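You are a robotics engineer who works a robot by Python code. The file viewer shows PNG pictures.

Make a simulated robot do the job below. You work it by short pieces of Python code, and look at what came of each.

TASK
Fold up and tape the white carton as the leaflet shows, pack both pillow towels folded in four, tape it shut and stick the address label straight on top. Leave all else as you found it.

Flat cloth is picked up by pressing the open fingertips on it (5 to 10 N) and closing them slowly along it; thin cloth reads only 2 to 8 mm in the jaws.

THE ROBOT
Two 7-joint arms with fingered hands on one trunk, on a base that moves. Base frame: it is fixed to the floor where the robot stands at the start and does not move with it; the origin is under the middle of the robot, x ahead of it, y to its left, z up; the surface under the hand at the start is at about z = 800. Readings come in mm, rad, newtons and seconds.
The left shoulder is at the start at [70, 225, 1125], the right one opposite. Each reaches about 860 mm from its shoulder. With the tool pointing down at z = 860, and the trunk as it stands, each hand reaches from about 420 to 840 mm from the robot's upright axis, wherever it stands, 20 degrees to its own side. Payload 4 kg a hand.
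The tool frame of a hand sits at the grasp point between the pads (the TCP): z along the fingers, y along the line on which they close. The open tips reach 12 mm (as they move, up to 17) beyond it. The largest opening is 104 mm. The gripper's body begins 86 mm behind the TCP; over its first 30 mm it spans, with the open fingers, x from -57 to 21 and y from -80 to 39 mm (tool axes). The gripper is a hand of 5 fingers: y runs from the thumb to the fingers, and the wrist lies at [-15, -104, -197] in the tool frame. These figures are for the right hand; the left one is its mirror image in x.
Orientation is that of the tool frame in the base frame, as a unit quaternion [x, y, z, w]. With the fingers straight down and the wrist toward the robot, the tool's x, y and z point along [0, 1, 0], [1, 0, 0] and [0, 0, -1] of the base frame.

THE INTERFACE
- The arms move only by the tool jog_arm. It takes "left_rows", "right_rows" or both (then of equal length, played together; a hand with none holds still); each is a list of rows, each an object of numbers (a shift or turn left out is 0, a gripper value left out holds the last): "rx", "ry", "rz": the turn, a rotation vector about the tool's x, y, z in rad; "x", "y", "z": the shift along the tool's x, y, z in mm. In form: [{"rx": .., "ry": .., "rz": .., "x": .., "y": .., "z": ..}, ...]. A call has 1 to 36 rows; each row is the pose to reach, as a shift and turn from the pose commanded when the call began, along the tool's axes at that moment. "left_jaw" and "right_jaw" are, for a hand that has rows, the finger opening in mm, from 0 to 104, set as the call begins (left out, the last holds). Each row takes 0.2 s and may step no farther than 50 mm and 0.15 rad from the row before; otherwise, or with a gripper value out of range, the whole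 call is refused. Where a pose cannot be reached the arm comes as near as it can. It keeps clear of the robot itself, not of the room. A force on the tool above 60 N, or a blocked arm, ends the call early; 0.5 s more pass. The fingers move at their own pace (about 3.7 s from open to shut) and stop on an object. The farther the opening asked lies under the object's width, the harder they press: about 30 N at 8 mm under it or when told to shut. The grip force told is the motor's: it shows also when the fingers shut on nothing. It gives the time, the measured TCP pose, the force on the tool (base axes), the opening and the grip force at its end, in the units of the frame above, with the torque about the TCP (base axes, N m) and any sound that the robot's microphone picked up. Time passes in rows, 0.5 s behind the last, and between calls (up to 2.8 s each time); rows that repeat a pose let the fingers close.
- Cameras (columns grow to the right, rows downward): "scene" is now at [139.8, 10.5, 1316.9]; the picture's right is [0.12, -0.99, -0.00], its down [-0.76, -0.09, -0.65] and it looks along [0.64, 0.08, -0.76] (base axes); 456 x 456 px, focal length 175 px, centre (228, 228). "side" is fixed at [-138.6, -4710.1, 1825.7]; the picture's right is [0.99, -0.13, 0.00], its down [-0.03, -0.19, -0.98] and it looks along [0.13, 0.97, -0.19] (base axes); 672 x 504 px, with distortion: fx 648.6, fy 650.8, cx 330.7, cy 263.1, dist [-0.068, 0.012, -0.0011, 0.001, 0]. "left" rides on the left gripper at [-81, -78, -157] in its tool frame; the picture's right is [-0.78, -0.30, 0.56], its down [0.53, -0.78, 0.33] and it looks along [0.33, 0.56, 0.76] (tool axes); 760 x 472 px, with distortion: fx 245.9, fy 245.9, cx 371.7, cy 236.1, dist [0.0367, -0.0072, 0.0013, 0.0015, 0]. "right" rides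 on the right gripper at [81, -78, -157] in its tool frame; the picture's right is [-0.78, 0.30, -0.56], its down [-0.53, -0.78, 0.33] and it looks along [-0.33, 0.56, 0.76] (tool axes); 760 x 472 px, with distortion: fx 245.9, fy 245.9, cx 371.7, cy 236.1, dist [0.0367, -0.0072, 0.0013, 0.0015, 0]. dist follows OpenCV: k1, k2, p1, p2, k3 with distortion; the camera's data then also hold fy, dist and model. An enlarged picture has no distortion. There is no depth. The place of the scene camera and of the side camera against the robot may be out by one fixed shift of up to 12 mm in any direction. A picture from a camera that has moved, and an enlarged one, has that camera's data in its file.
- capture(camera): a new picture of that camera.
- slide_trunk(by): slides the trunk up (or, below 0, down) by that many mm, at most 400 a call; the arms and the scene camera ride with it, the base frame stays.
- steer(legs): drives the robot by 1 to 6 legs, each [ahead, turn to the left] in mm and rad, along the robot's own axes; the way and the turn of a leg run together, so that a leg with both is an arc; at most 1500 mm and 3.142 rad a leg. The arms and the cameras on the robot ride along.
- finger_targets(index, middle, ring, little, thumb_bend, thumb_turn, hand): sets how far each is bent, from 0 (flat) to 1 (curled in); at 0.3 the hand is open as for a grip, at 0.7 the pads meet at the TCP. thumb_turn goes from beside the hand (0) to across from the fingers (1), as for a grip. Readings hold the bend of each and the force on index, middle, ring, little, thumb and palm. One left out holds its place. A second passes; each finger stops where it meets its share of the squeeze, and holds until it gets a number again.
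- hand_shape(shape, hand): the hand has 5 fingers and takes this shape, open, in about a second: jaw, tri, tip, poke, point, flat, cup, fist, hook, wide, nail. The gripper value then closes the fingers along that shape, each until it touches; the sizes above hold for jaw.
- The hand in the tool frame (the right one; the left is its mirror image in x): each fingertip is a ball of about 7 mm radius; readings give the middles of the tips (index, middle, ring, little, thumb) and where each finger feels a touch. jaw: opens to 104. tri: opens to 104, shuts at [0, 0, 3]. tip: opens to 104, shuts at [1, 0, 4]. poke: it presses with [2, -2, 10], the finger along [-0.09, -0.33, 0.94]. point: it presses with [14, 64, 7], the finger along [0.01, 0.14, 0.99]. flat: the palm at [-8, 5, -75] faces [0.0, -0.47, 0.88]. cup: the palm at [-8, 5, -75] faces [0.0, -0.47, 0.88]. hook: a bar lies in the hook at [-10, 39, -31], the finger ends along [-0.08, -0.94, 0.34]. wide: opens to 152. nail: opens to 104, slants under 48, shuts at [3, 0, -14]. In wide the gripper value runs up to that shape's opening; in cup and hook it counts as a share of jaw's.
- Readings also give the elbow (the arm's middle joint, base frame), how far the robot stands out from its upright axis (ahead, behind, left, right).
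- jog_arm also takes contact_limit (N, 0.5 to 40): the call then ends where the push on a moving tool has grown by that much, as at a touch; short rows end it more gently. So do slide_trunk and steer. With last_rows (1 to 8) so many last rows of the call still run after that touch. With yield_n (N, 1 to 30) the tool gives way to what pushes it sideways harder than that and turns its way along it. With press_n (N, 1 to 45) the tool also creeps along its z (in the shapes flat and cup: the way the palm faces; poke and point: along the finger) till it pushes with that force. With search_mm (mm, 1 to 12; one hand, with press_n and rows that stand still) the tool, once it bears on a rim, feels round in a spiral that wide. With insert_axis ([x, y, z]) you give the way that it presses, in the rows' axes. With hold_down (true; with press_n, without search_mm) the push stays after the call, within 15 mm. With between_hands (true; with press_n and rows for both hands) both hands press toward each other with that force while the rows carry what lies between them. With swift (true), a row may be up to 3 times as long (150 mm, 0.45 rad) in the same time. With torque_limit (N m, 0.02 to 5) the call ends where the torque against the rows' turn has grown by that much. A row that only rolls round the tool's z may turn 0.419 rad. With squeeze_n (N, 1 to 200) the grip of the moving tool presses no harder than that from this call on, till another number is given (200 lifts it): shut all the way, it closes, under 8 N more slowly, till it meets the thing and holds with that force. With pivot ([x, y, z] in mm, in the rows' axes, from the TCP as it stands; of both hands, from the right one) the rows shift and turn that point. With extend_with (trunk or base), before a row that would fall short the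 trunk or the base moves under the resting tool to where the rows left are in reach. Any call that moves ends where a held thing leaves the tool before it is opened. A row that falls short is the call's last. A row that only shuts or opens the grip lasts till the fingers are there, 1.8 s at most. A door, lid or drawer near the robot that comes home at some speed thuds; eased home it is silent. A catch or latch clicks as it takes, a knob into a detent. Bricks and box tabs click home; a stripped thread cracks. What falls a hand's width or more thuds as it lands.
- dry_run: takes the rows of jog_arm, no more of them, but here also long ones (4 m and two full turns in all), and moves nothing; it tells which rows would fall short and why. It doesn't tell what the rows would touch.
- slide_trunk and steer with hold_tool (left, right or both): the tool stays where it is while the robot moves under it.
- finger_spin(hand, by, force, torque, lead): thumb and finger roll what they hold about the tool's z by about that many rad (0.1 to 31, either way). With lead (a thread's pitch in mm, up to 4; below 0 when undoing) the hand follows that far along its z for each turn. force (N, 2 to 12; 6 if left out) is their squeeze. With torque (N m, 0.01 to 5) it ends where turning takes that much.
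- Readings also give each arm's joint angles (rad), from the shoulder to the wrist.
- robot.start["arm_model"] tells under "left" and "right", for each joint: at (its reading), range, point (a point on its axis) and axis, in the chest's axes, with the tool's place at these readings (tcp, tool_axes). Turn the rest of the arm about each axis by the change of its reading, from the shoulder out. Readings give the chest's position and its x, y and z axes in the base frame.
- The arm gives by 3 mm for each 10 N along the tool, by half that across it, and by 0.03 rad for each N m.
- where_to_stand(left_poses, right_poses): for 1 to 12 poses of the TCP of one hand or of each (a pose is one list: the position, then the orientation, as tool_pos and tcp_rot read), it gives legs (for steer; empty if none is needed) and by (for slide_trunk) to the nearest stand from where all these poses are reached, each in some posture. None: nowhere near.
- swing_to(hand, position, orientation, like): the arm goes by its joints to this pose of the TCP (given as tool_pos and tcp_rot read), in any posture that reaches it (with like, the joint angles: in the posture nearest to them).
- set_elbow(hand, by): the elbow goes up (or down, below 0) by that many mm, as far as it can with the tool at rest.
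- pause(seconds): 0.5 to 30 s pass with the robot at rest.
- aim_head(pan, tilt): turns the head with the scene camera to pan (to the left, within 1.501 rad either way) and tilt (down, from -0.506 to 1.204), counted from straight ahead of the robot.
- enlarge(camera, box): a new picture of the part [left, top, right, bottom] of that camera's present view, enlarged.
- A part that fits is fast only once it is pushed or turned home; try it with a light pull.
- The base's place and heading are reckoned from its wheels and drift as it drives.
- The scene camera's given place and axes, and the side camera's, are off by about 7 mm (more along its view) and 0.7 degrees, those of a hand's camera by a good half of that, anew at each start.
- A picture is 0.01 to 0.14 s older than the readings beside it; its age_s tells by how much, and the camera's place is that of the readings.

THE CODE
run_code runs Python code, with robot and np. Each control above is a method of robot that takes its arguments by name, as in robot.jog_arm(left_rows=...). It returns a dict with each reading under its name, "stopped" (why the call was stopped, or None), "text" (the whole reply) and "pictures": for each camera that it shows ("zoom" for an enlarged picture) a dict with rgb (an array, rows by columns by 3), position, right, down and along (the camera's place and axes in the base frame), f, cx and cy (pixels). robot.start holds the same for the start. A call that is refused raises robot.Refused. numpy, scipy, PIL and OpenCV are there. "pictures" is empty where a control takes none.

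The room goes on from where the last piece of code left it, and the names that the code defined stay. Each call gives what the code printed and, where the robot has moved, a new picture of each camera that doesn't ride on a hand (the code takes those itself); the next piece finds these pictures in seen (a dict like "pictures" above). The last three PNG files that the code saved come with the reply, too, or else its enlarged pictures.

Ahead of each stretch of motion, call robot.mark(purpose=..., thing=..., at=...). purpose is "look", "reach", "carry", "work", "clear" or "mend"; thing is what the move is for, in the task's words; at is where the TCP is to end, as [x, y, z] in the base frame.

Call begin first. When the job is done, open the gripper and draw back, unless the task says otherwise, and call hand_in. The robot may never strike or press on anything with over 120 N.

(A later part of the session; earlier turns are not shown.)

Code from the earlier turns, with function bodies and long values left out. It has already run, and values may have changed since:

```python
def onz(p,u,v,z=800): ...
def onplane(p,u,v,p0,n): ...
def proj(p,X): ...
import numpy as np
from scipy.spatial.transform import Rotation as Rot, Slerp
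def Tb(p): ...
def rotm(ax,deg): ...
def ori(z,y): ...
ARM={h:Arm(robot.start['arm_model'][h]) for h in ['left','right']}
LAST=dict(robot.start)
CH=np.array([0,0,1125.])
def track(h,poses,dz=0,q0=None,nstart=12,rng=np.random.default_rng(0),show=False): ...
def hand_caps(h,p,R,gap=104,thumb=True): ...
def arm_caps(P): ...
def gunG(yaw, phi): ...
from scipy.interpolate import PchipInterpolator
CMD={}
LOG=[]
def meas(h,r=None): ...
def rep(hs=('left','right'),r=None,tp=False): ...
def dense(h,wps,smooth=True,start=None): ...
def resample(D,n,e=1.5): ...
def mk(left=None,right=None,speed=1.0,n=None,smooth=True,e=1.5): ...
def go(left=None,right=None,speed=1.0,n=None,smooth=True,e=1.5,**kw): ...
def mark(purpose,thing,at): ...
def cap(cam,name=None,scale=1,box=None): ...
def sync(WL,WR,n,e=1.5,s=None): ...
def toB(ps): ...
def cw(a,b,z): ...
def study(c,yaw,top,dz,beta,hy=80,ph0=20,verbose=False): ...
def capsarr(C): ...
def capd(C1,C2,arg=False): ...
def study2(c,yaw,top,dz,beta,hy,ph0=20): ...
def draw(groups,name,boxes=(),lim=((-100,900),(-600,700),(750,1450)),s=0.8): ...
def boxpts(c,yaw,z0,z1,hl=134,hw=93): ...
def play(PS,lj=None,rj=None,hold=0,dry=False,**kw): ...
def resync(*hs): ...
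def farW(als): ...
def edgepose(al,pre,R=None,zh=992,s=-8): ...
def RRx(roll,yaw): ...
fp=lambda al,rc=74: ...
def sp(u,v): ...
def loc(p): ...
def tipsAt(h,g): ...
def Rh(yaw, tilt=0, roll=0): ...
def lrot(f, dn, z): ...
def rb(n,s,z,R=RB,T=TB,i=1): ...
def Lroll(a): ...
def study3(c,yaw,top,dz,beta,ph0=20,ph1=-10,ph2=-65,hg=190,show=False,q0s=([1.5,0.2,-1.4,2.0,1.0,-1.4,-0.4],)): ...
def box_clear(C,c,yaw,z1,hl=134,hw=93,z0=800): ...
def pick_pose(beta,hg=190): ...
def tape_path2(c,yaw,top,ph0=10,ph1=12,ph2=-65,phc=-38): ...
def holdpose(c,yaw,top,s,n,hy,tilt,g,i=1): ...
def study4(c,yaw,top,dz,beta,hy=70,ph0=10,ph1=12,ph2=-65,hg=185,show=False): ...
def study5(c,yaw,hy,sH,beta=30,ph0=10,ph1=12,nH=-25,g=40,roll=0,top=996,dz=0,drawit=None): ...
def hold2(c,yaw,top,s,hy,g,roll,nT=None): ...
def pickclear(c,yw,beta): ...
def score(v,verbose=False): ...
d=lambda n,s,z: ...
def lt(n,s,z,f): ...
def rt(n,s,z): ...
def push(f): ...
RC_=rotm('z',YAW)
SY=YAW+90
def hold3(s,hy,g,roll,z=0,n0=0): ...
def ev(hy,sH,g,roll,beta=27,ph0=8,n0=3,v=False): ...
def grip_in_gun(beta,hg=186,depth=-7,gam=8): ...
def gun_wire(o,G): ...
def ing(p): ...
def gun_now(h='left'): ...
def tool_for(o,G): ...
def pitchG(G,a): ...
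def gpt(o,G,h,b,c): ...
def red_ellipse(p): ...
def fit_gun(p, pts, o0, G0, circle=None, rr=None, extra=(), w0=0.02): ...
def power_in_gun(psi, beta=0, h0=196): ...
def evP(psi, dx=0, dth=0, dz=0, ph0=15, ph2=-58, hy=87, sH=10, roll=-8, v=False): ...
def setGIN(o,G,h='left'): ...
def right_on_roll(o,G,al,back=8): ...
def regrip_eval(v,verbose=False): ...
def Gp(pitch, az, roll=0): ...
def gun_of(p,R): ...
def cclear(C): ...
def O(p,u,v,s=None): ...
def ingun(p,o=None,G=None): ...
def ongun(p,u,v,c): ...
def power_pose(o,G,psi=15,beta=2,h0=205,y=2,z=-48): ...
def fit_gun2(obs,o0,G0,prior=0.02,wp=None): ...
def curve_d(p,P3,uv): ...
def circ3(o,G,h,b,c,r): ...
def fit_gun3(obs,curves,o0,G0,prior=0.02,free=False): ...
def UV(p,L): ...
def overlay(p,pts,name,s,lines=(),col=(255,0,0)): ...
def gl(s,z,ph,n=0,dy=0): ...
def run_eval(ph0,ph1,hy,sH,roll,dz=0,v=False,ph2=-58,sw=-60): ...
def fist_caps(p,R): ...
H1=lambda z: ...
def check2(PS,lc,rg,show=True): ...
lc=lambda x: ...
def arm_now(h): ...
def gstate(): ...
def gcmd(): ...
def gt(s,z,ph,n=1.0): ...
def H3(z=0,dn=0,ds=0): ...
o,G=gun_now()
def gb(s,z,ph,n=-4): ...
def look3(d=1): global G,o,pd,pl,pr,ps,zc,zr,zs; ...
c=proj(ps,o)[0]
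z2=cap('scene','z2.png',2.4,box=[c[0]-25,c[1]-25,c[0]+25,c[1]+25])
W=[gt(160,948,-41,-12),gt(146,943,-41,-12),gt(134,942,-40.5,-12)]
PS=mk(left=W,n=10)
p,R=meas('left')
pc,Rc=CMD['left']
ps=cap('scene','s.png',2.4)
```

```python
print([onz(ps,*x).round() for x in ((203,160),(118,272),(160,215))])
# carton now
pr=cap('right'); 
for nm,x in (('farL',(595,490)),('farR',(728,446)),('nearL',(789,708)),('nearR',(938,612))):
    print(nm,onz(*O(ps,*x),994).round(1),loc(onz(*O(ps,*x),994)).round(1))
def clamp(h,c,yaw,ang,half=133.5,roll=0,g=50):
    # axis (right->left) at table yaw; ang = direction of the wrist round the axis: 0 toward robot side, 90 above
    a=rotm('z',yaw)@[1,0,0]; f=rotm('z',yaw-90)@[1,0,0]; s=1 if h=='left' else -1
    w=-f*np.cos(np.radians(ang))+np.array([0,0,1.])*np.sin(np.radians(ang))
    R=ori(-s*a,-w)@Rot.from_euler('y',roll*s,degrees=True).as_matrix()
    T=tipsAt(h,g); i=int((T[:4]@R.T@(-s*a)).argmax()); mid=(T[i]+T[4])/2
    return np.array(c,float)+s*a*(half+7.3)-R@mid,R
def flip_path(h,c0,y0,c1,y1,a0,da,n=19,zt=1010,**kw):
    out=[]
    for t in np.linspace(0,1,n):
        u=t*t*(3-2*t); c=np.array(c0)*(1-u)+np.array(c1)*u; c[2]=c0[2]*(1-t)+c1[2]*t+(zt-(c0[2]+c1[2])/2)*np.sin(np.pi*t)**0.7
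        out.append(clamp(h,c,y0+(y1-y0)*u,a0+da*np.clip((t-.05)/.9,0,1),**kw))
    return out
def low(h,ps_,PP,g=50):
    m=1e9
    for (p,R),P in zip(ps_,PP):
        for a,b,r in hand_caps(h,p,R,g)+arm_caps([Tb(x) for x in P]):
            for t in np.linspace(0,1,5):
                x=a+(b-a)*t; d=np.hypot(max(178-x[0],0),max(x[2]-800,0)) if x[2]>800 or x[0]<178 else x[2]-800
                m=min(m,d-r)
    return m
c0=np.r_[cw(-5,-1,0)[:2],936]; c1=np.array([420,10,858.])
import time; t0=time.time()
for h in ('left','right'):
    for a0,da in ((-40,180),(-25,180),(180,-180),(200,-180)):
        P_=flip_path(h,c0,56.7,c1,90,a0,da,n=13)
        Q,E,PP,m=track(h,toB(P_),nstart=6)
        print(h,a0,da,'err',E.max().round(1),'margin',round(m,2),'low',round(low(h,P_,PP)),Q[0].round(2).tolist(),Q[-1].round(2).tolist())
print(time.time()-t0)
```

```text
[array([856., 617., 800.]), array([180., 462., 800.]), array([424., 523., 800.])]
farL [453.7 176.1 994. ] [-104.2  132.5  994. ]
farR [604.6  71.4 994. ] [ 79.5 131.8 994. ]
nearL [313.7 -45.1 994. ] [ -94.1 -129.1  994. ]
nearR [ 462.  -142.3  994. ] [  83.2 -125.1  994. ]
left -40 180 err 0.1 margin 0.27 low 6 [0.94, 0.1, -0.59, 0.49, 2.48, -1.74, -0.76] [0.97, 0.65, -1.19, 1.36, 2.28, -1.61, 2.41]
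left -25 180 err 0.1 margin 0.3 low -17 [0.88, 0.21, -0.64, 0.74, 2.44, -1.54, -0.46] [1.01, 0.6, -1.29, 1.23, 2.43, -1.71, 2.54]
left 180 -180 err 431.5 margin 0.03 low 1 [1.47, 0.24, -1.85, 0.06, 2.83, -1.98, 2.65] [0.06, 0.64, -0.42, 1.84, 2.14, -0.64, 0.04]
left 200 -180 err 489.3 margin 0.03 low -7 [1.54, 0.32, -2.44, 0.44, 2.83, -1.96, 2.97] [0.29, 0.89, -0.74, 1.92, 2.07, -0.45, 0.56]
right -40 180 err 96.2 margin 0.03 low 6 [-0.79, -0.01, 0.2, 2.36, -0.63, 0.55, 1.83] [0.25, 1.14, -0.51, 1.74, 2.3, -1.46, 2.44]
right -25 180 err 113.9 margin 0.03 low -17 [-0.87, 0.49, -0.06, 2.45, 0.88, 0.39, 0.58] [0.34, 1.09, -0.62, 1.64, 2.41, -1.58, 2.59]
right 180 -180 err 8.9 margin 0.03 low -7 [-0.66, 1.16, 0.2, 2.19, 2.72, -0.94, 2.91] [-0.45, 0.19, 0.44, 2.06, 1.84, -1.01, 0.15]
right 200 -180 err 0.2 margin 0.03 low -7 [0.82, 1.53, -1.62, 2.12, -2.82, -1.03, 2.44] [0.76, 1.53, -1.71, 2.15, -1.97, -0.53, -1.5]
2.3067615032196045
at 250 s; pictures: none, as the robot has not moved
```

```python
def base_now():
    c=Tb(np.array(LAST['chest position'])); ax=Tb(np.array(LAST['chest axes'][0])); return (c[0],c[1],np.degrees(np.arctan2(ax[1],ax[0])),c[2]-1125)
def trk(h,ps_,base=None,**kw):
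    b=base or base_now(); Rb=rotm('z',b[2]); t=np.array([b[0],b[1],b[3]])
    Q,E,PP,m=track(h,[(Rb.T@(p-t),Rb.T@R) for p,R in ps_],**kw)
    return Q,E,PP@Rb.T+t,m
def low2(h,ps_,PP,g=50):
    best=(1e9,)
    for k,((p,R),P) in enumerate(zip(ps_,PP)):
        for j,(a,b,r) in enumerate(hand_caps(h,p,R,g)+arm_caps(P)):
            for t in np.linspace(0,1,5):
                x=a+(b-a)*t; d=np.hypot(max(178-x[0],0),max(x[2]-800,0)) if x[2]>800 or x[0]<178 else x[2]-800
                best=min(best,(round(d-r),k,j))
    return best
print(base_now())
c0=np.r_[cw(-9,2,0)[:2],932]; c1=np.r_[c0[:2],863]
for hd in (-20,-33,-45):
  for h in ('left','right'):
    for a0,roll in ((-40,0),(-50,0),(-55,12),(-30,-12)):
        P_=flip_path(h,c0,56.7,c1,56.7,a0,180,n=13,roll=roll)
        Q,E,PP,m=trk(h,P_,(0,0,hd,0),nstart=6)
        print(hd,h,a0,roll,'err',E.max().round(1),'margin',round(m,2),'low',low2(h,P_,PP),Q[0].round(2).tolist(),Q[-1].round(2).tolist())
```

```text
(np.float64(-0.48056480195612505), np.float64(0.8179593334150973), np.float64(12.00572957793221), np.float64(1.199999999999818))
-20 left -40 0 err 258.7 margin 0.03 low (5, 0, 23) [2.94, 2.54, -2.54, 1.74, 2.34, -1.36, -0.3] [2.94, 2.49, -2.54, 1.86, 1.85, -1.98, 2.47]
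-20 left -50 0 err 0.1 margin 0.03 low (-19, 0, 23) [0.39, 0.26, 0.63, 1.2, 2.1, -1.93, -0.46] [1.13, 0.93, -1.37, 0.96, 2.31, -1.97, 1.79]
-20 left -55 12 err 154.9 margin 0.03 low (4, 12, 6) [0.74, 1.21, -1.3, 1.3, -2.72, -1.47, -1.6] [1.34, 0.67, -2.54, 0.63, -2.83, -1.98, 1.16]
-20 left -30 -12 err 247.4 margin 0.03 low (-6, 0, 0) [2.94, 2.54, -2.54, 1.71, 2.35, -1.37, -0.04] [2.94, 2.46, -2.54, 1.89, 1.84, -1.98, 2.7]
-20 right -40 0 err 37.0 margin 0.03 low (10, 0, 24) [-0.39, -0.23, -0.13, 2.13, 1.68, -0.82, -0.72] [0.15, -0.06, -0.1, 1.93, 1.26, -1.93, 2.97]
-20 right -50 0 err 36.5 margin 0.03 low (-2, 0, 24) [-0.35, -0.25, -0.09, 2.06, 1.78, -0.94, -0.93] [0.18, 0.16, -0.28, 1.99, 1.32, -1.69, 2.93]
-20 right -55 12 err 37.7 margin 0.03 low (4, 12, 6) [-0.4, -0.22, -0.15, 2.14, 1.7, -0.77, -1.07] [0.31, 0.4, -0.51, 1.9, 1.61, -1.45, 2.7]
-20 right -30 -12 err 43.7 margin 0.03 low (-12, 0, 24) [-0.32, -0.01, -0.27, 2.04, 2.04, -0.63, -0.71] [1.43, 0.76, -1.95, 1.99, 2.58, -0.5, 2.84]
-33 left -40 0 err 16.2 margin 0.03 low (6, 0, 23) [2.94, 2.53, -2.54, 1.44, 2.57, -1.56, -0.53] [1.18, 1.25, -1.67, 1.08, 2.53, -1.94, 1.78]
-33 left -50 0 err 22.2 margin 0.03 low (-28, 0, 23) [0.12, 0.4, 0.82, 1.31, 2.3, -1.88, -0.46] [-1.12, 1.95, 0.31, 1.28, 2.83, -1.63, 1.46]
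-33 left -55 12 err 10.2 margin 0.03 low (4, 12, 6) [2.94, 2.53, -2.54, 1.44, 2.59, -1.54, -0.86] [1.18, 1.23, -1.67, 1.05, 2.5, -1.96, 1.44]
-33 left -30 -12 err 15.5 margin 0.03 low (-34, 0, 23) [0.15, 0.33, 0.9, 1.32, 2.19, -1.9, -0.04] [-1.12, 1.98, 0.31, 1.27, 2.83, -1.69, 1.85]
-33 right -40 0 err 0.1 margin 0.03 low (10, 0, 24) [1.01, 0.52, -1.91, 1.99, -1.55, -0.93, -2.95] [1.67, 0.29, -2.31, 1.73, 0.28, 0.66, -1.27]
-33 right -50 0 err 0.1 margin 0.03 low (-2, 0, 24) [-0.23, -0.21, -0.31, 1.93, 1.77, -0.89, -0.91] [0.41, 0.16, -0.62, 1.8, 1.42, -1.55, 2.91]
-33 right -55 12 err 0.1 margin 0.09 low (4, 12, 6) [-0.29, -0.21, -0.34, 2.01, 1.64, -0.78, -1.01] [0.53, 0.25, -0.77, 1.7, 1.65, -1.45, 2.64]
-33 right -30 -12 err 3.2 margin 0.03 low (-12, 0, 24) [0.37, 0.47, -1.19, 1.9, -2.33, -0.46, -2.23] [0.63, 0.34, -0.91, 1.79, -1.46, 1.3, 0.19]
-45 left -40 0 err 0.1 margin 0.06 low (10, 0, 24) [2.61, 2.49, -2.33, 1.4, 2.78, -1.61, -0.67] [1.14, 1.55, -1.8, 1.18, 2.61, -1.88, 1.65]
-45 left -50 0 err 0.0 margin 0.04 low (-2, 0, 24) [2.73, 2.53, -2.32, 1.34, 2.76, -1.72, -0.75] [1.23, 1.61, -1.86, 1.26, 2.59, -1.78, 1.54]
-45 left -55 12 err 0.1 margin 0.05 low (4, 12, 6) [2.59, 2.49, -2.33, 1.42, 2.81, -1.58, -1.0] [1.12, 1.53, -1.78, 1.16, 2.59, -1.89, 1.3]
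-45 left -30 -12 err 0.1 margin 0.04 low (-12, 0, 24) [2.67, 2.5, -2.39, 1.34, 2.81, -1.65, -0.44] [1.16, 1.62, -1.75, 1.29, 2.56, -1.83, 1.97]
-45 right -40 0 err 0.1 margin 0.15 low (10, 0, 24) [0.59, 0.35, -1.41, 1.85, -2.13, -0.39, -2.58] [0.77, 0.14, -1.11, 1.52, -1.3, 1.31, -0.26]
-45 right -50 0 err 0.2 margin 0.1 low (-2, 0, 24) [-0.14, -0.23, -0.48, 1.78, 1.76, -0.9, -0.9] [0.59, 0.05, -0.88, 1.6, 1.52, -1.48, 2.84]
-45 right -55 12 err 0.0 margin 0.24 low (4, 12, 6) [0.22, 0.22, -1.01, 1.88, -0.35, 0.24, 1.37] [0.73, 0.11, -1.04, 1.49, 1.78, -1.39, 2.54]
-45 right -30 -12 err 0.1 margin 0.03 low (-12, 0, 24) [0.8, 0.32, -1.67, 1.76, 1.18, 0.68, 0.79] [1.35, 0.2, -1.81, 1.59, 2.53, -0.8, 2.87]
at 250 s; pictures: none, as the robot has not moved
```

```python
def near(h,P_,q0=None,base=None,nstart=6):
    Q,E,PP,m=trk(h,P_,base,q0=None if q0 is None else np.array(q0,float),nstart=nstart); return Q,E,PP,m
for (cx,cy,y0,y1) in ((420,35,92,72),(420,35,92,80),(440,35,85,72),(440,35,100,80)):
  c0=np.array([cx,cy,932.]); c1=np.array([440,20,863.])
  for h in ('left','right'):
    for a0,roll in ((-40,0),(-48,6),(-55,12),(-45,12)):
        P_=flip_path(h,c0,y0,c1,y1,a0,180,n=13,roll=roll)
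        Q,E,PP,m=near(h,P_,[0.5,0.5,-0.6,1.3,2.2,-1.2,-0.7])
        print(cx,y0,y1,h,a0,roll,'err',E.max().round(1),'m',round(m,2),'low',low2(h,P_,PP),Q[0].round(2).tolist(),Q[-1].round(2).tolist())
```

```text
420 92 72 left -40 0 err 1.2 m 0.03 low (-6, 0, 24) [0.04, 0.43, -0.16, 1.78, 2.38, -0.97, -0.66] [1.39, 0.16, -2.1, 0.52, 2.83, -1.98, 1.82]
420 92 72 left -48 6 err 0.3 m 0.03 low (-8, 0, 24) [0.05, 0.4, -0.14, 1.77, 2.35, -0.99, -0.82] [1.4, 0.16, -2.11, 0.53, 2.83, -1.98, 1.64]
420 92 72 left -55 12 err 6.0 m 0.03 low (-7, 0, 24) [0.02, 0.39, -0.11, 1.8, 2.33, -0.97, -0.96] [1.39, 0.14, -2.13, 0.5, 2.83, -1.98, 1.47]
420 92 72 left -45 12 err 27.0 m 0.03 low (7, 0, 24) [0.0, 0.47, -0.16, 1.87, 2.29, -0.84, -0.77] [1.39, 0.18, -2.09, 0.58, 2.83, -1.98, 1.64]
420 92 72 right -40 0 err 23.3 m 0.03 low (3, 0, 24) [-0.39, 0.45, 0.21, 2.01, 2.5, -0.88, -0.8] [-0.31, 1.18, -0.08, 2.05, 2.26, -1.07, 2.57]
420 92 72 right -48 6 err 23.7 m 0.03 low (1, 0, 24) [-0.38, 0.42, 0.23, 2.0, 2.47, -0.9, -0.95] [-0.33, 1.11, -0.01, 2.06, 2.18, -1.13, 2.46]
420 92 72 right -55 12 err 24.0 m 0.03 low (1, 0, 24) [-0.39, 0.38, 0.26, 2.03, 2.44, -0.89, -1.08] [-0.29, 1.08, -0.03, 2.02, 2.16, -1.19, 2.31]
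420 92 72 right -45 12 err 17.7 m 0.03 low (8, 12, 6) [-0.45, 0.46, 0.24, 2.1, 2.41, -0.76, -0.9] [-0.23, 1.08, -0.11, 1.96, 2.27, -1.24, 2.36]
420 92 80 left -40 0 err 0.1 m 0.12 low (-6, 0, 24) [0.04, 0.43, -0.16, 1.78, 2.38, -0.97, -0.66] [1.13, 0.41, -1.3, 0.91, 2.28, -1.89, 2.21]
420 92 80 left -48 6 err 0.1 m 0.11 low (-8, 0, 24) [0.05, 0.4, -0.14, 1.77, 2.35, -0.99, -0.82] [1.12, 0.42, -1.28, 0.92, 2.26, -1.89, 2.04]
420 92 80 left -55 12 err 0.1 m 0.08 low (-7, 0, 24) [0.02, 0.39, -0.11, 1.8, 2.33, -0.97, -0.96] [1.13, 0.38, -1.29, 0.86, 2.24, -1.92, 1.85]
420 92 80 left -45 12 err 0.1 m 0.03 low (7, 0, 24) [0.0, 0.47, -0.16, 1.87, 2.29, -0.84, -0.77] [1.22, 0.32, -1.55, 0.72, 2.48, -1.98, 1.87]
420 92 80 right -40 0 err 6.2 m 0.03 low (3, 0, 24) [-0.39, 0.45, 0.21, 2.01, 2.5, -0.88, -0.8] [0.04, 1.2, -0.38, 1.89, 2.32, -1.22, 2.49]
420 92 80 right -48 6 err 5.9 m 0.03 low (1, 0, 24) [-0.38, 0.42, 0.23, 2.0, 2.47, -0.9, -0.95] [-0.01, 1.17, -0.29, 1.9, 2.28, -1.26, 2.36]
420 92 80 right -55 12 err 7.2 m 0.03 low (1, 0, 24) [-0.39, 0.38, 0.26, 2.03, 2.44, -0.89, -1.08] [0.02, 1.14, -0.31, 1.87, 2.25, -1.31, 2.21]
420 92 80 right -45 12 err 3.5 m 0.03 low (8, 12, 6) [-0.45, 0.46, 0.24, 2.1, 2.41, -0.76, -0.9] [0.08, 1.11, -0.38, 1.8, 2.34, -1.38, 2.29]
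440 85 72 left -40 0 err 1.2 m 0.03 low (-7, 0, 24) [0.24, 0.39, -0.23, 1.56, 2.37, -1.12, -0.63] [1.39, 0.16, -2.1, 0.52, 2.83, -1.98, 1.82]
440 85 72 left -48 6 err 0.3 m 0.03 low (-9, 0, 24) [0.24, 0.37, -0.21, 1.55, 2.35, -1.13, -0.79] [1.4, 0.16, -2.11, 0.53, 2.83, -1.98, 1.64]
440 85 72 left -55 12 err 6.0 m 0.03 low (-8, 0, 24) [0.22, 0.36, -0.18, 1.59, 2.34, -1.11, -0.93] [1.39, 0.14, -2.13, 0.5, 2.83, -1.98, 1.47]
440 85 72 left -45 12 err 27.0 m 0.03 low (6, 0, 24) [0.2, 0.43, -0.22, 1.66, 2.29, -0.99, -0.73] [1.39, 0.18, -2.09, 0.58, 2.83, -1.98, 1.64]
440 85 72 right -40 0 err 37.3 m 0.03 low (2, 0, 24) [-0.44, 0.38, 0.23, 2.07, 2.47, -0.79, -0.84] [-0.32, 1.16, -0.06, 2.05, 2.23, -1.09, 2.59]
440 85 72 right -48 6 err 81.5 m 0.03 low (-1, 0, 24) [-0.43, 0.35, 0.25, 2.06, 2.44, -0.81, -0.99] [-0.33, 1.15, -0.05, 2.06, 2.22, -1.09, 2.42]
440 85 72 right -55 12 err 87.2 m 0.03 low (0, 0, 24) [-0.44, 0.31, 0.27, 2.09, 2.4, -0.8, -1.12] [-0.28, 1.17, -0.1, 2.02, 2.24, -1.11, 2.25]
440 85 72 right -45 12 err 31.9 m 0.03 low (8, 12, 6) [-0.5, 0.39, 0.25, 2.16, 2.36, -0.66, -0.94] [-0.23, 1.06, -0.09, 1.96, 2.25, -1.26, 2.38]
440 100 80 left -40 0 err 0.1 m 0.13 low (-2, 0, 24) [-0.05, 0.4, -0.13, 1.87, 2.34, -0.83, -0.71] [1.14, 0.41, -1.31, 0.91, 2.29, -1.88, 2.2]
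440 100 80 left -48 6 err 0.1 m 0.12 low (-5, 0, 24) [-0.05, 0.38, -0.11, 1.86, 2.32, -0.85, -0.87] [1.13, 0.42, -1.29, 0.92, 2.27, -1.89, 2.04]
440 100 80 left -55 12 err 0.0 m 0.09 low (0, 0, 24) [-0.07, 0.35, -0.09, 1.9, 2.29, -0.84, -1.0] [1.14, 0.38, -1.3, 0.86, 2.25, -1.92, 1.85]
440 100 80 left -45 12 err 0.1 m 0.03 low (8, 12, 6) [-0.09, 0.45, -0.14, 1.97, 2.24, -0.69, -0.8] [1.22, 0.32, -1.55, 0.72, 2.48, -1.98, 1.87]
440 100 80 right -40 0 err 0.1 m 0.14 low (-3, 0, 24) [-0.17, 0.52, 0.13, 1.81, 2.51, -1.0, -0.72] [0.13, 1.27, -0.52, 1.89, 2.39, -1.17, 2.44]
440 100 80 right -48 6 err 0.1 m 0.14 low (-6, 0, 24) [-0.16, 0.49, 0.15, 1.81, 2.48, -1.02, -0.87] [0.06, 1.24, -0.43, 1.9, 2.35, -1.2, 2.3]
440 100 80 right -55 12 err 0.1 m 0.14 low (-7, 0, 24) [-0.18, 0.47, 0.18, 1.84, 2.46, -1.01, -1.0] [0.04, 1.16, -0.35, 1.87, 2.27, -1.29, 2.19]
440 100 80 right -45 12 err 46.3 m 0.03 low (7, 0, 24) [-0.23, 0.54, 0.16, 1.91, 2.43, -0.88, -0.83] [-1.12, 1.8, 0.48, 1.94, 2.83, -0.99, 1.89]
at 250 s; pictures: none, as the robot has not moved
```

```python
def clamp(h,c,yaw,ang,half=133.5,roll=0,g=30,tau=20):
    a=rotm('z',yaw)@[1,0,0]; f=rotm('z',yaw-90)@[1,0,0]; s=1 if h=='left' else -1
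    w=-f*np.cos(np.radians(ang))+np.array([0,0,1.])*np.sin(np.radians(ang))
    R=ori(-s*a,-w)@Rot.from_euler('x',tau,degrees=True).as_matrix()@Rot.from_euler('y',roll*s,degrees=True).as_matrix()
    T=tipsAt(h,g); mid=(T[0]+T[1])/2
    return np.array(c,float)+s*a*(half+7.3)-R@mid,R
p,R=clamp('left',[0,0,0],90,0,tau=20); print([(p+R@t).round(1).tolist() for t in tipsAt('left',30)],(p+R@[15,-104,-197]).round())
for (cx,cy,y0,y1) in ((457,15,56.7,60),(457,15,56.7,75),(430,30,80,75)):
  c0=np.array([cx,cy,932.]); c1=np.array([450,15,863.])
  for h in ('left','right'):
    for tau,a0,da in ((20,-70,180),(20,-45,180),(30,-70,180),(20,250,-180),(30,90,-180),(30,90,180)):
        P_=flip_path(h,c0,y0,c1,y1,a0,da,n=13,tau=tau)
        Q,E,PP,m=trk(h,P_,nstart=8)
        print(cx,y0,y1,h,tau,a0,da,'err',E.max().round(1),'m',round(m,2),'low',low2(h,P_,PP,30),Q[0].round(2).tolist(),Q[-1].round(2).tolist())
```

```text
[[0.0, 140.9, 8.5], [-0.0, 140.7, -8.5], [1.8, 143.9, -25.0], [8.2, 155.0, -40.5], [-41.6, 156.9, 2.5]] [-50. 373. -12.]
457 56.7 60 left 20 -70 180 err 390.2 m 0.03 low (-83, 0, 24) [0.3, -0.16, -0.3, 1.12, 2.48, -1.98, -0.38] [1.31, 0.24, -2.35, 0.55, 2.83, -1.98, 1.44]
457 56.7 60 left 20 -45 180 err 443.1 m 0.03 low (-5, 0, 23) [0.54, -0.02, -0.12, 1.12, 2.06, -1.98, -0.29] [0.4, 0.67, -0.31, 1.24, 2.83, -1.98, 2.59]
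457 56.7 60 left 30 -70 180 err 246.7 m 0.03 low (-24, 0, 24) [1.05, 0.16, -0.65, 0.06, 2.24, -1.98, -1.25] [1.23, 0.41, -1.65, 0.68, 2.83, -1.78, 1.51]
457 56.7 60 left 20 250 -180 err 968.7 m 0.03 low (-118, 0, 24) [1.12, 0.26, -2.38, 0.74, 2.83, -1.98, -1.93] [0.4, -0.37, 1.99, 1.54, 2.08, -1.98, -2.97]
457 56.7 60 left 30 90 -180 err 372.1 m 0.03 low (-15, 12, 24) [1.12, 0.22, -0.97, 0.6, 2.83, -1.98, 1.41] [0.66, 0.33, -0.49, 0.9, 2.2, -1.85, -1.39]
457 56.7 60 left 30 90 180 err 412.5 m 0.03 low (12, 12, 0) [1.12, 0.22, -0.97, 0.6, 2.83, -1.98, 1.41] [1.3, -0.37, -2.54, 0.06, 2.83, -1.98, 2.97]
457 56.7 60 right 20 -70 180 err 75.8 m 0.03 low (7, 12, 7) [-0.43, -0.31, 0.67, 2.32, 1.86, -1.34, -1.03] [-0.67, 0.31, 0.42, 2.36, 1.64, -1.1, 2.32]
457 56.7 60 right 20 -45 180 err 83.0 m 0.03 low (2, 12, 2) [-0.55, -0.28, 0.59, 2.38, 1.8, -1.16, -0.63] [-0.68, 0.49, 0.36, 2.29, 1.86, -1.02, 2.64]
457 56.7 60 right 30 -70 180 err 39.5 m 0.03 low (-4, 12, 7) [-0.42, -0.18, 0.67, 2.4, 1.74, -1.34, -0.85] [-0.69, 0.2, 0.4, 2.28, 1.79, -1.06, 2.09]
457 56.7 60 right 20 250 -180 err 30.9 m 0.03 low (-5, 12, 19) [-0.89, 1.17, 0.05, 2.27, 0.47, 0.73, -0.1] [-0.75, 0.22, 0.38, 2.41, -1.64, 0.92, -1.51]
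457 56.7 60 right 30 90 -180 err 45.8 m 0.03 low (1, 12, 24) [-0.63, 0.06, 0.51, 2.48, 1.63, -1.13, 2.01] [-0.54, 0.02, 0.51, 2.17, 1.93, -1.23, -1.48]
457 56.7 60 right 30 90 180 err 45.8 m 0.03 low (6, 12, 24) [-0.83, 0.47, 0.37, 2.48, -1.33, 0.66, -1.22] [-0.69, 0.38, 0.31, 2.17, -0.91, 0.87, 1.44]
457 56.7 75 left 20 -70 180 err 563.9 m 0.03 low (-83, 0, 24) [0.3, -0.16, -0.3, 1.12, 2.48, -1.98, -0.38] [1.4, -0.09, 2.54, 0.06, -1.31, -1.98, 2.97]
457 56.7 75 left 20 -45 180 err 184.7 m 0.03 low (-5, 0, 23) [0.54, -0.02, -0.12, 1.12, 2.06, -1.98, -0.29] [1.02, 0.35, -1.05, 0.77, 2.29, -1.88, 2.13]
457 56.7 75 left 30 -70 180 err 575.1 m 0.03 low (-82, 1, 24) [1.05, 0.16, -0.65, 0.06, 2.24, -1.98, -1.25] [0.85, 0.4, -0.85, 0.9, 2.26, -1.76, 1.76]
457 56.7 75 left 20 250 -180 err 622.1 m 0.03 low (-118, 0, 24) [1.12, 0.26, -2.38, 0.74, 2.83, -1.98, -1.93] [0.58, 0.13, -0.07, 2.17, 1.68, -1.98, -2.97]
457 56.7 75 left 30 90 -180 err 365.8 m 0.03 low (6, 12, 24) [1.12, 0.22, -0.97, 0.6, 2.83, -1.98, 1.41] [0.85, 0.2, -0.5, 0.64, 2.14, -1.93, -1.71]
457 56.7 75 left 30 90 180 err 467.1 m 0.03 low (-18, 11, 24) [1.12, 0.22, -0.97, 0.6, 2.83, -1.98, 1.41] [1.24, -0.37, -2.36, 0.06, 2.83, -1.98, 2.97]
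457 56.7 75 right 20 -70 180 err 42.9 m 0.03 low (7, 12, 7) [-0.41, -0.33, 0.7, 2.32, 1.84, -1.38, -1.02] [-0.46, 0.62, 0.33, 2.1, 1.91, -1.21, 2.22]
457 56.7 75 right 20 -45 180 err 56.4 m 0.03 low (2, 12, 2) [-0.51, -0.33, 0.63, 2.38, 1.78, -1.23, -0.61] [-0.44, 0.79, 0.23, 2.02, 2.13, -1.16, 2.51]
457 56.7 75 right 30 -70 180 err 15.7 m 0.03 low (-4, 12, 7) [-0.35, -0.26, 0.73, 2.4, 1.7, -1.45, -0.83] [-0.47, 0.48, 0.35, 2.04, 1.98, -1.22, 2.08]
457 56.7 75 right 20 250 -180 err 0.0 m 0.12 low (-5, 12, 19) [-0.63, 0.27, 0.4, 2.27, -0.9, 0.98, 1.21] [-0.47, 0.37, 0.44, 2.18, -1.45, 1.22, -1.55]
457 56.7 75 right 30 90 -180 err 35.7 m 0.03 low (-14, 12, 24) [-0.66, 0.1, 0.49, 2.48, 1.64, -1.09, 2.0] [-0.28, 0.21, 0.49, 1.93, 1.99, -1.46, -1.39]
457 56.7 75 right 30 90 180 err 36.2 m 0.03 low (6, 12, 24) [-0.68, 0.14, 0.48, 2.48, -1.48, 1.04, -1.14] [-0.47, 0.7, 0.18, 1.93, -0.67, 1.02, 1.4]
430 80 75 left 20 -70 180 err 0.0 m 0.25 low (6, 0, 23) [0.55, 0.27, -0.21, 1.18, 2.21, -1.72, -1.04] [0.92, 0.41, -0.9, 0.95, 2.16, -1.76, 1.8]
430 80 75 left 20 -45 180 err 0.1 m 0.13 low (2, 12, 2) [0.62, 0.56, -0.66, 1.3, 2.56, -1.38, -0.8] [1.01, 0.35, -1.03, 0.77, 2.28, -1.88, 2.14]
430 80 75 left 30 -70 180 err 0.1 m 0.23 low (-4, 12, 7) [0.76, 0.53, -0.73, 1.2, 2.51, -1.55, -1.2] [0.84, 0.39, -0.81, 0.9, 2.23, -1.77, 1.77]
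430 80 75 left 20 250 -180 err 0.0 m 0.23 low (-5, 12, 19) [1.27, 0.57, -1.83, 1.03, 0.24, 1.69, 0.73] [0.97, 0.58, -1.18, 1.12, -0.72, 1.41, -2.08]
430 80 75 left 30 90 -180 err 0.0 m 0.07 low (6, 12, 24) [0.84, 0.69, -0.93, 1.34, 2.47, -1.47, 1.56] [0.84, 0.19, -0.47, 0.64, 2.11, -1.94, -1.7]
430 80 75 left 30 90 180 err 0.0 m 0.25 low (6, 12, 24) [0.92, 0.73, -1.08, 1.34, -0.58, 1.43, -1.64] [1.12, 0.35, -1.58, 0.64, -0.08, 1.76, 1.15]
430 80 75 right 20 -70 180 err 0.0 m 0.07 low (-14, 0, 24) [-0.17, 0.02, 0.61, 2.03, 1.98, -1.55, -0.87] [-0.46, 0.64, 0.33, 2.1, 1.92, -1.19, 2.22]
430 80 75 right 20 -45 180 err 0.0 m 0.06 low (-4, 0, 24) [-0.22, -0.01, 0.63, 2.11, 1.89, -1.48, -0.42] [-0.44, 0.79, 0.22, 2.02, 2.14, -1.16, 2.5]
430 80 75 right 30 -70 180 err 0.0 m 0.21 low (-13, 0, 24) [-0.16, 0.15, 0.57, 2.08, 1.92, -1.54, -0.77] [-0.48, 0.51, 0.33, 2.04, 2.01, -1.19, 2.06]
430 80 75 right 20 250 -180 err 0.0 m 0.22 low (-5, 12, 19) [-0.33, 1.21, -0.22, 1.96, 0.04, 1.02, 0.57] [-0.53, 0.49, 0.38, 2.18, -1.38, 1.09, -1.57]
430 80 75 right 30 90 -180 err 0.0 m 0.2 low (-15, 12, 24) [-0.37, 0.44, 0.44, 2.19, 1.92, -1.33, 1.99] [-0.27, 0.2, 0.5, 1.93, 1.99, -1.46, -1.39]
430 80 75 right 30 90 180 err 0.1 m 0.22 low (6, 12, 24) [-0.57, 0.86, 0.3, 2.19, -0.88, 0.92, -1.41] [-0.5, 0.99, -0.02, 1.93, -0.27, 0.87, 1.06]
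at 250 s; pictures: none, as the robot has not moved
```

```python
def ytr(R):
    y=R[:,1]; 
    # R = Rh(yaw,tilt,roll)
    yaw=np.degrees(np.arctan2(y[1],y[0])); tilt=np.degrees(np.arcsin(np.clip(y[2],-1,1)))
    R0=Rh(yaw,tilt,0); M=R0.T@R; roll=np.degrees(np.arctan2(M[0,2],M[0,0])); return round(yaw),round(tilt),round(roll)
for r in LOG:
    if 60<r['t']<185:
        s='%.0f '%r['t']
        for h in ('left','right'):
            p,R=meas(h,r); s+='| %s %s g%.0f %s F%s e%d '%(p.round().astype(int).tolist(),ytr(R),r[h+'_finger_gap'],r[h+'_shape'][:4],Tb(r[h+'_contact_force']).round().astype(int).tolist(),r[h+'_elbow'][2])
        print(s,'S' if r['stopped'] else '')
```

```text
66 | [254, 220, 1045] (-90, -3, 0) g98 jaw F[-2, 0, 0] e1075 | [535, 68, 1064] (100, -3, 0) g102 jaw F[0, 0, 1] e1176  
68 | [274, 222, 1047] (-90, -3, 0) g98 jaw F[-7, 2, -1] e1072 | [514, 68, 1067] (99, -3, 0) g103 jaw F[6, -2, 2] e1179  S
71 | [305, 184, 1048] (-116, -3, 0) g98 jaw F[-8, 5, 1] e1062 | [455, -60, 1068] (74, -3, 0) g101 jaw F[7, -6, 0] e1261  
75 | [345, 83, 1004] (-119, -1, 0) g98 jaw F[-1, -2, 3] e1046 | [493, -58, 1066] (88, -3, 0) g103 jaw F[0, -1, 0] e1250  
81 | [345, 83, 1005] (-119, -1, 0) g94 jaw F[-4, -2, 3] e1047 | [437, -27, 1051] (88, -2, 0) g104 jaw F[4, -2, 3] e1259  
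85 | [346, 83, 1005] (-119, -1, 0) g96 jaw F[-3, -2, 4] e1047 | [485, -54, 1073] (88, -3, 0) g104 jaw F[0, -2, -1] e1252  
86 | [345, 83, 1004] (-119, -1, 0) g149 wide F[-4, -3, 1] e1046 | [485, -54, 1073] (88, -3, 0) g104 jaw F[1, -2, -1] e1252  
89 | [302, 104, 972] (-119, 1, 0) g152 wide F[-1, -1, 8] e1017 | [455, -35, 1079] (101, -3, 0) g104 jaw F[1, -1, 0] e1254  
91 | [302, 104, 971] (-119, 0, 0) g151 wide F[-3, 2, 7] e1017 | [423, -17, 1073] (100, -3, 0) g102 jaw F[4, -6, 2] e1264  
94 | [301, 104, 970] (-119, 1, 0) g152 wide F[-1, 1, 4] e1016 | [394, 1, 1092] (95, -21, -24) g101 jaw F[3, -2, 5] e1351  
96 | [303, 104, 968] (-119, 0, 8) g152 wide F[-4, 0, 5] e1009 | [383, 10, 1062] (104, -6, -3) g101 jaw F[5, -3, 4] e1278  
99 | [232, 229, 1054] (-120, -3, 0) g103 wide F[-4, -1, 1] e1061 | [410, -8, 1074] (104, -3, 0) g102 jaw F[1, -2, 1] e1262  
102 | [308, 187, 1051] (-127, -3, 3) g103 wide F[-18, 14, 0] e1081 | [452, -32, 1067] (97, 1, -2) g95 jaw F[18, -15, 3] e1242  S
104 | [274, 180, 1110] (-118, -3, -2) g103 wide F[-2, 2, -3] e1122 | [482, -48, 1076] (106, -4, 1) g96 jaw F[0, -2, -1] e1246  
108 | [325, 92, 969] (-122, 1, 0) g152 wide F[-1, 1, 9] e1043 | [458, -46, 1101] (98, -20, -18) g96 jaw F[-1, -1, 0] e1303  
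112 | [324, 92, 969] (-122, 0, 0) g152 wide F[-4, -1, 8] e1043 | [403, -14, 1035] (101, -3, 0) g101 jaw F[4, 0, 6] e1245  
116 | [285, 206, 1051] (-122, -3, 0) g97 wide F[-3, -1, 0] e1082 | [390, -12, 1011] (101, -3, 0) g101 jaw F[2, -1, 3] e1242  
120 | [290, 201, 1053] (-122, -3, 0) g97 wide F[-4, 2, -3] e1083 | [390, -12, 1007] (101, -2, -1) g101 jaw F[3, -4, 11] e1240  
127 | [377, 157, 1009] (-123, -3, 0) g97 wide F[-5, 3, 1] e1066 | [390, -14, 1004] (102, -4, 0) g100 jaw F[3, -4, 5] e1242  
134 | [409, 166, 1054] (-146, -3, 0) g97 wide F[-4, 2, -1] e1157 | [479, -40, 991] (108, 22, 0) g58 jaw F[4, -3, 6] e1152  
140 | [451, 110, 1050] (-146, -3, 6) g97 wide F[-5, 3, 3] e1155 | [479, -41, 991] (108, 22, 0) g59 jaw F[5, -5, 6] e1153  
145 | [460, 81, 1009] (-146, -2, 0) g97 wide F[-2, 2, 5] e1140 | [479, -40, 991] (108, 22, 0) g58 jaw F[5, -3, 7] e1153  
152 | [461, 81, 1006] (-146, 3, 1) g95 wide F[-1, 1, 5] e1136 | [395, -94, 990] (108, 22, 0) g60 jaw F[4, -2, 7] e1141  
156 | [445, 69, 1006] (-122, 3, 1) g106 wide F[0, 0, 7] e1126 | [459, -114, 991] (132, 23, 0) g58 jaw F[-1, 0, 10] e1150  
157 | [444, 69, 1006] (-122, 3, 1) g96 jaw F[-3, 0, 6] e1125 | [459, -114, 992] (133, 22, 0) g58 jaw F[0, -1, 10] e1151  
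165 | [480, 232, 971] (-88, 12, 0) g98 jaw F[0, -1, -1] e1091 | [435, -204, 953] (132, 22, 0) g58 jaw F[1, -1, 0] e1136  
168 | [674, 193, 892] (2, 0, -27) g58 jaw F[-4, -1, -1] e1116 | [435, -204, 953] (132, 22, 0) g58 jaw F[2, -2, 0] e1137  
170 | [675, 165, 836] (2, 0, -27) g44 jaw F[-4, -1, 1] e1087 | [435, -204, 953] (132, 22, 0) g58 jaw F[2, -2, 0] e1137  
172 | [674, 164, 836] (2, 0, -27) g14 jaw F[-3, -1, 0] e1087 | [434, -204, 953] (132, 22, 0) g58 jaw F[2, -1, 0] e1137  
174 | [677, 176, 910] (2, -2, -14) g12 jaw F[-5, 0, -4] e1156 | [435, -204, 953] (132, 22, 0) g58 jaw F[2, -2, 0] e1137  
179 | [656, 197, 1125] (-49, -6, 49) g12 jaw F[1, 0, -4] e1297 | [435, -204, 953] (132, 22, 0) g58 jaw F[2, -3, 0] e1137  
183 | [435, -50, 1283] (-120, 12, 55) g12 jaw F[-2, -2, -4] e1265 | [386, -172, 1229] (155, 0, -69) g87 jaw F[4, -1, 1] e1137  
185 | [434, -50, 1283] (-120, 13, 55) g12 jaw F[-3, -3, -1] e1264 | [422, -98, 1197] (157, 2, -74) g76 jaw F[4, -2, 1] e1151  
at 250 s; pictures: none, as the robot has not moved
```

```python
o,G=gun_of(*CMD['left'])
Gh=Gp(6,90); oh=np.array([300,425,885.])
Gm=Slerp([0,1],Rot.from_matrix([gunG(SY,-38)[0],Gh]))([.25,.6]).as_matrix()
WL=[gt(175,955,-39,-14),tool_for(cw(-45,215,975),Gm[0]),tool_for(np.array([430,340,950.]),Gm[1]),tool_for(oh,Gh)]
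pR,RR_=CMD['right']
WR=[(pR,RR_),(pR+[-4,-6,30],RR_),(pR+[10,-10,85],RR_),(pR+[25,-5,120],RR_)]
d=dense('left',WL); print(d[2][-1])
PS=sync(WL,WR,20,s=[0,2,5.5,11,18])
for h in PS:
    Q,E,PP,m=trk(h,PS[h],q0=np.array(LAST[h+'_joint angles'])); print(h,E.max().round(1),round(m,2),Q[-1].round(2).tolist(),PP[-1][3].round(),PS[h][-1][0].round())
print([round(box_clear(lc(x),cw(-9,2,0),56.7,997)) for x in PS['left']])
print([round(min(min(a[2],b[2])-r for a,b,r in lc(x))) for x in PS['left']])
play(PS,dry=True)
```

```text
17.630024920671644
left 0.1 0.5 [-0.15, 0.88, 0.55, 1.64, 1.3, -1.12, -0.67] [-46. 487. 923.] [353. 636. 840.]
right 0.0 0.34 [1.65, 1.42, -1.27, 2.01, -0.79, 0.99, 2.49] [ 248. -507. 1137.] [ 478. -129. 1108.]
[-9, 10, 28, 35, 47, 59, 68, 77, 90, 110, 131, 150, 167, 185, 203, 222, 241, 257, 272, 277]
[934, 942, 945, 951, 953, 954, 955, 951, 944, 936, 927, 920, 912, 905, 896, 887, 877, 866, 851, 845]
dry 20 rows: every row is in reach
at 250 s; pictures: scene, side
```

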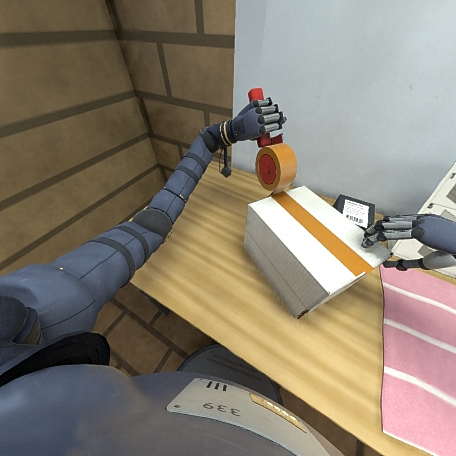

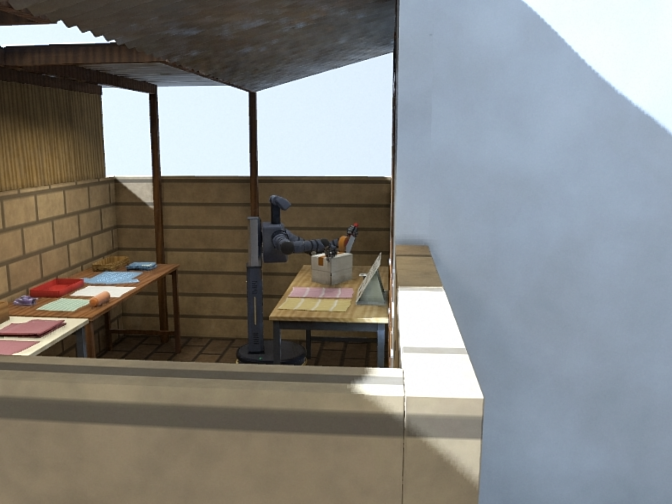

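```python
mark('carry','tape gun',WL[-1][0])
play(PS,hold=1); rep()
ps=cap('scene','s.png',2.4); pl=cap('left','l.png',1.5); pr=cap('right','r.png',1.5)
```

```text
Traceback (most recent call last):
  File "code173", line 2, in <module>
    play(PS,hold=1); rep()
    ~~~~^^^^^^^^^^^
  File "code48", line 13, in play
    r=upd(robot.jog_arm(**a,**kw))
          ~~~~~~~~~~~~~^^^^^^^^^^
Refused: row 9 steps farther than a row can; nothing moved
at 250 s; pictures: scene, side
```

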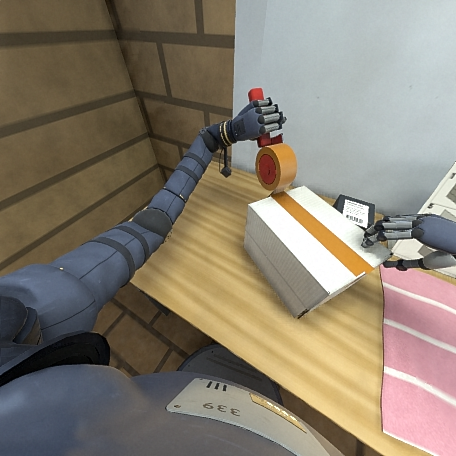

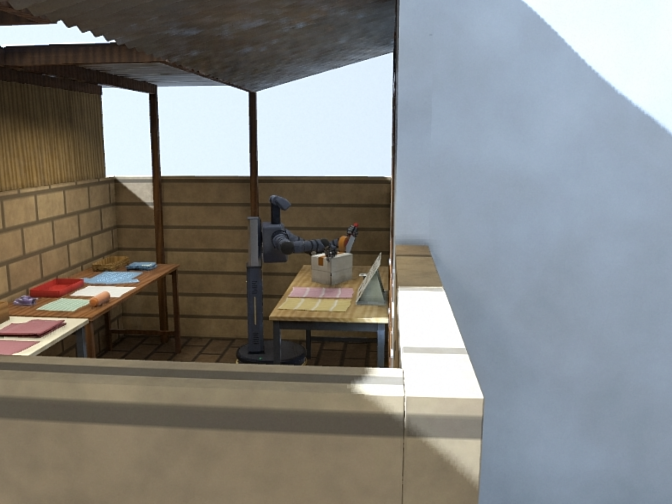

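```python
def both(WL,WR,speed=1.0,e=1.5,slow=None):
    # waypoints of both hands are passed together; timing by the larger step. slow: per-segment factors
    Ws={h:[CMD[h]]+list(W) for h,W in (('left',WL),('right',WR)) if W}
    K=len(next(iter(Ws.values())))-1
    seg=np.zeros(K)
    for W in Ws.values():
        P=np.array([w[0] for w in W]); Rs=Rot.from_matrix(np.array([w[1] for w in W]))
        seg=np.maximum(seg,np.maximum(np.linalg.norm(np.diff(P,axis=0),axis=1)/45,(Rs[1:]*Rs[:-1].inv()).magnitude()/0.135))
    sl=np.ones(K) if slow is None else np.array(slow,float)
    s=np.r_[0,np.cumsum(seg*sl+1e-3)]; ss=np.linspace(0,s[-1],600); D={}; dc=np.zeros(599)
    for h,W in Ws.items():
        P=np.array([w[0] for w in W]); PP=PchipInterpolator(s,P)(ss) if K>1 else np.stack([np.interp(ss,s,P[:,i]) for i in range(3)],1)
        RR=Slerp(s,Rot.from_matrix(np.array([w[1] for w in W])))(ss); D[h]=(PP,RR)
        dc=np.maximum(dc,np.maximum(np.linalg.norm(np.diff(PP,axis=0),axis=1)/45,(RR[1:]*RR[:-1].inv()).magnitude()/0.135))
    k=np.clip(np.searchsorted(s,ss[1:])-1,0,K-1)
    c=np.r_[0,np.cumsum(np.maximum(dc*sl[k],0.3*np.diff(ss))+1e-7)]
    n=int(np.ceil(c[-1]/speed+e))
    return {h:resample((PP,RR,c),n,e) for h,(PP,RR) in D.items()}
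PS=both(WL,WR,slow=[1.8,1,1,1]); print(len(PS['left']))
mark('carry','tape gun',WL[-1][0])
play(PS,hold=1); rep()
ps=cap('scene','s.png',2.4); pl=cap('left','l.png',1.5); pr=cap('right','r.png',1.5)
```

```text
20
t 255.1 stopped: None chest z 1125.9 {}
  left tcp [355.  637.6 837. ] err [ 2.4  1.8 -2.6] aerr 0.005 F [-1.7  0.8 -3. ] M [0.37, -0.09, 0.07] gap 22.8 grip 73.9 ff [30.4, 21.4, 10.5, 12.0, 19.4, 55.1]
    q [0.34, 1.71, -0.87, 1.62, 2.57, -0.28, -1.16] elb [ -45.  557. 1160.]
  right tcp [ 478.6 -128.1 1104.3] err [ 0.5  0.5 -3.6] aerr 0.005 F [ 0.7 -1.6  0. ] M [0.26, 0.3, 0.12] gap 43.7 grip 0.0 ff [0.0, 0.0, 0.0, 0.0, 0.0, 0.0]
    q [1.99, 1.43, -1.65, 2.01, -0.74, 0.94, 2.45] elb [ 242. -510. 1152.]
  >> left joints allow a turn about the tool's z of: [2.618, -0.698]
  >> right joints allow a turn about the tool's z of: [0.349, -5.76]
  >> stops so far: 1, the hardest at 68 N
at 255 s; pictures: scene, side, s.png, l.png, r.png
```

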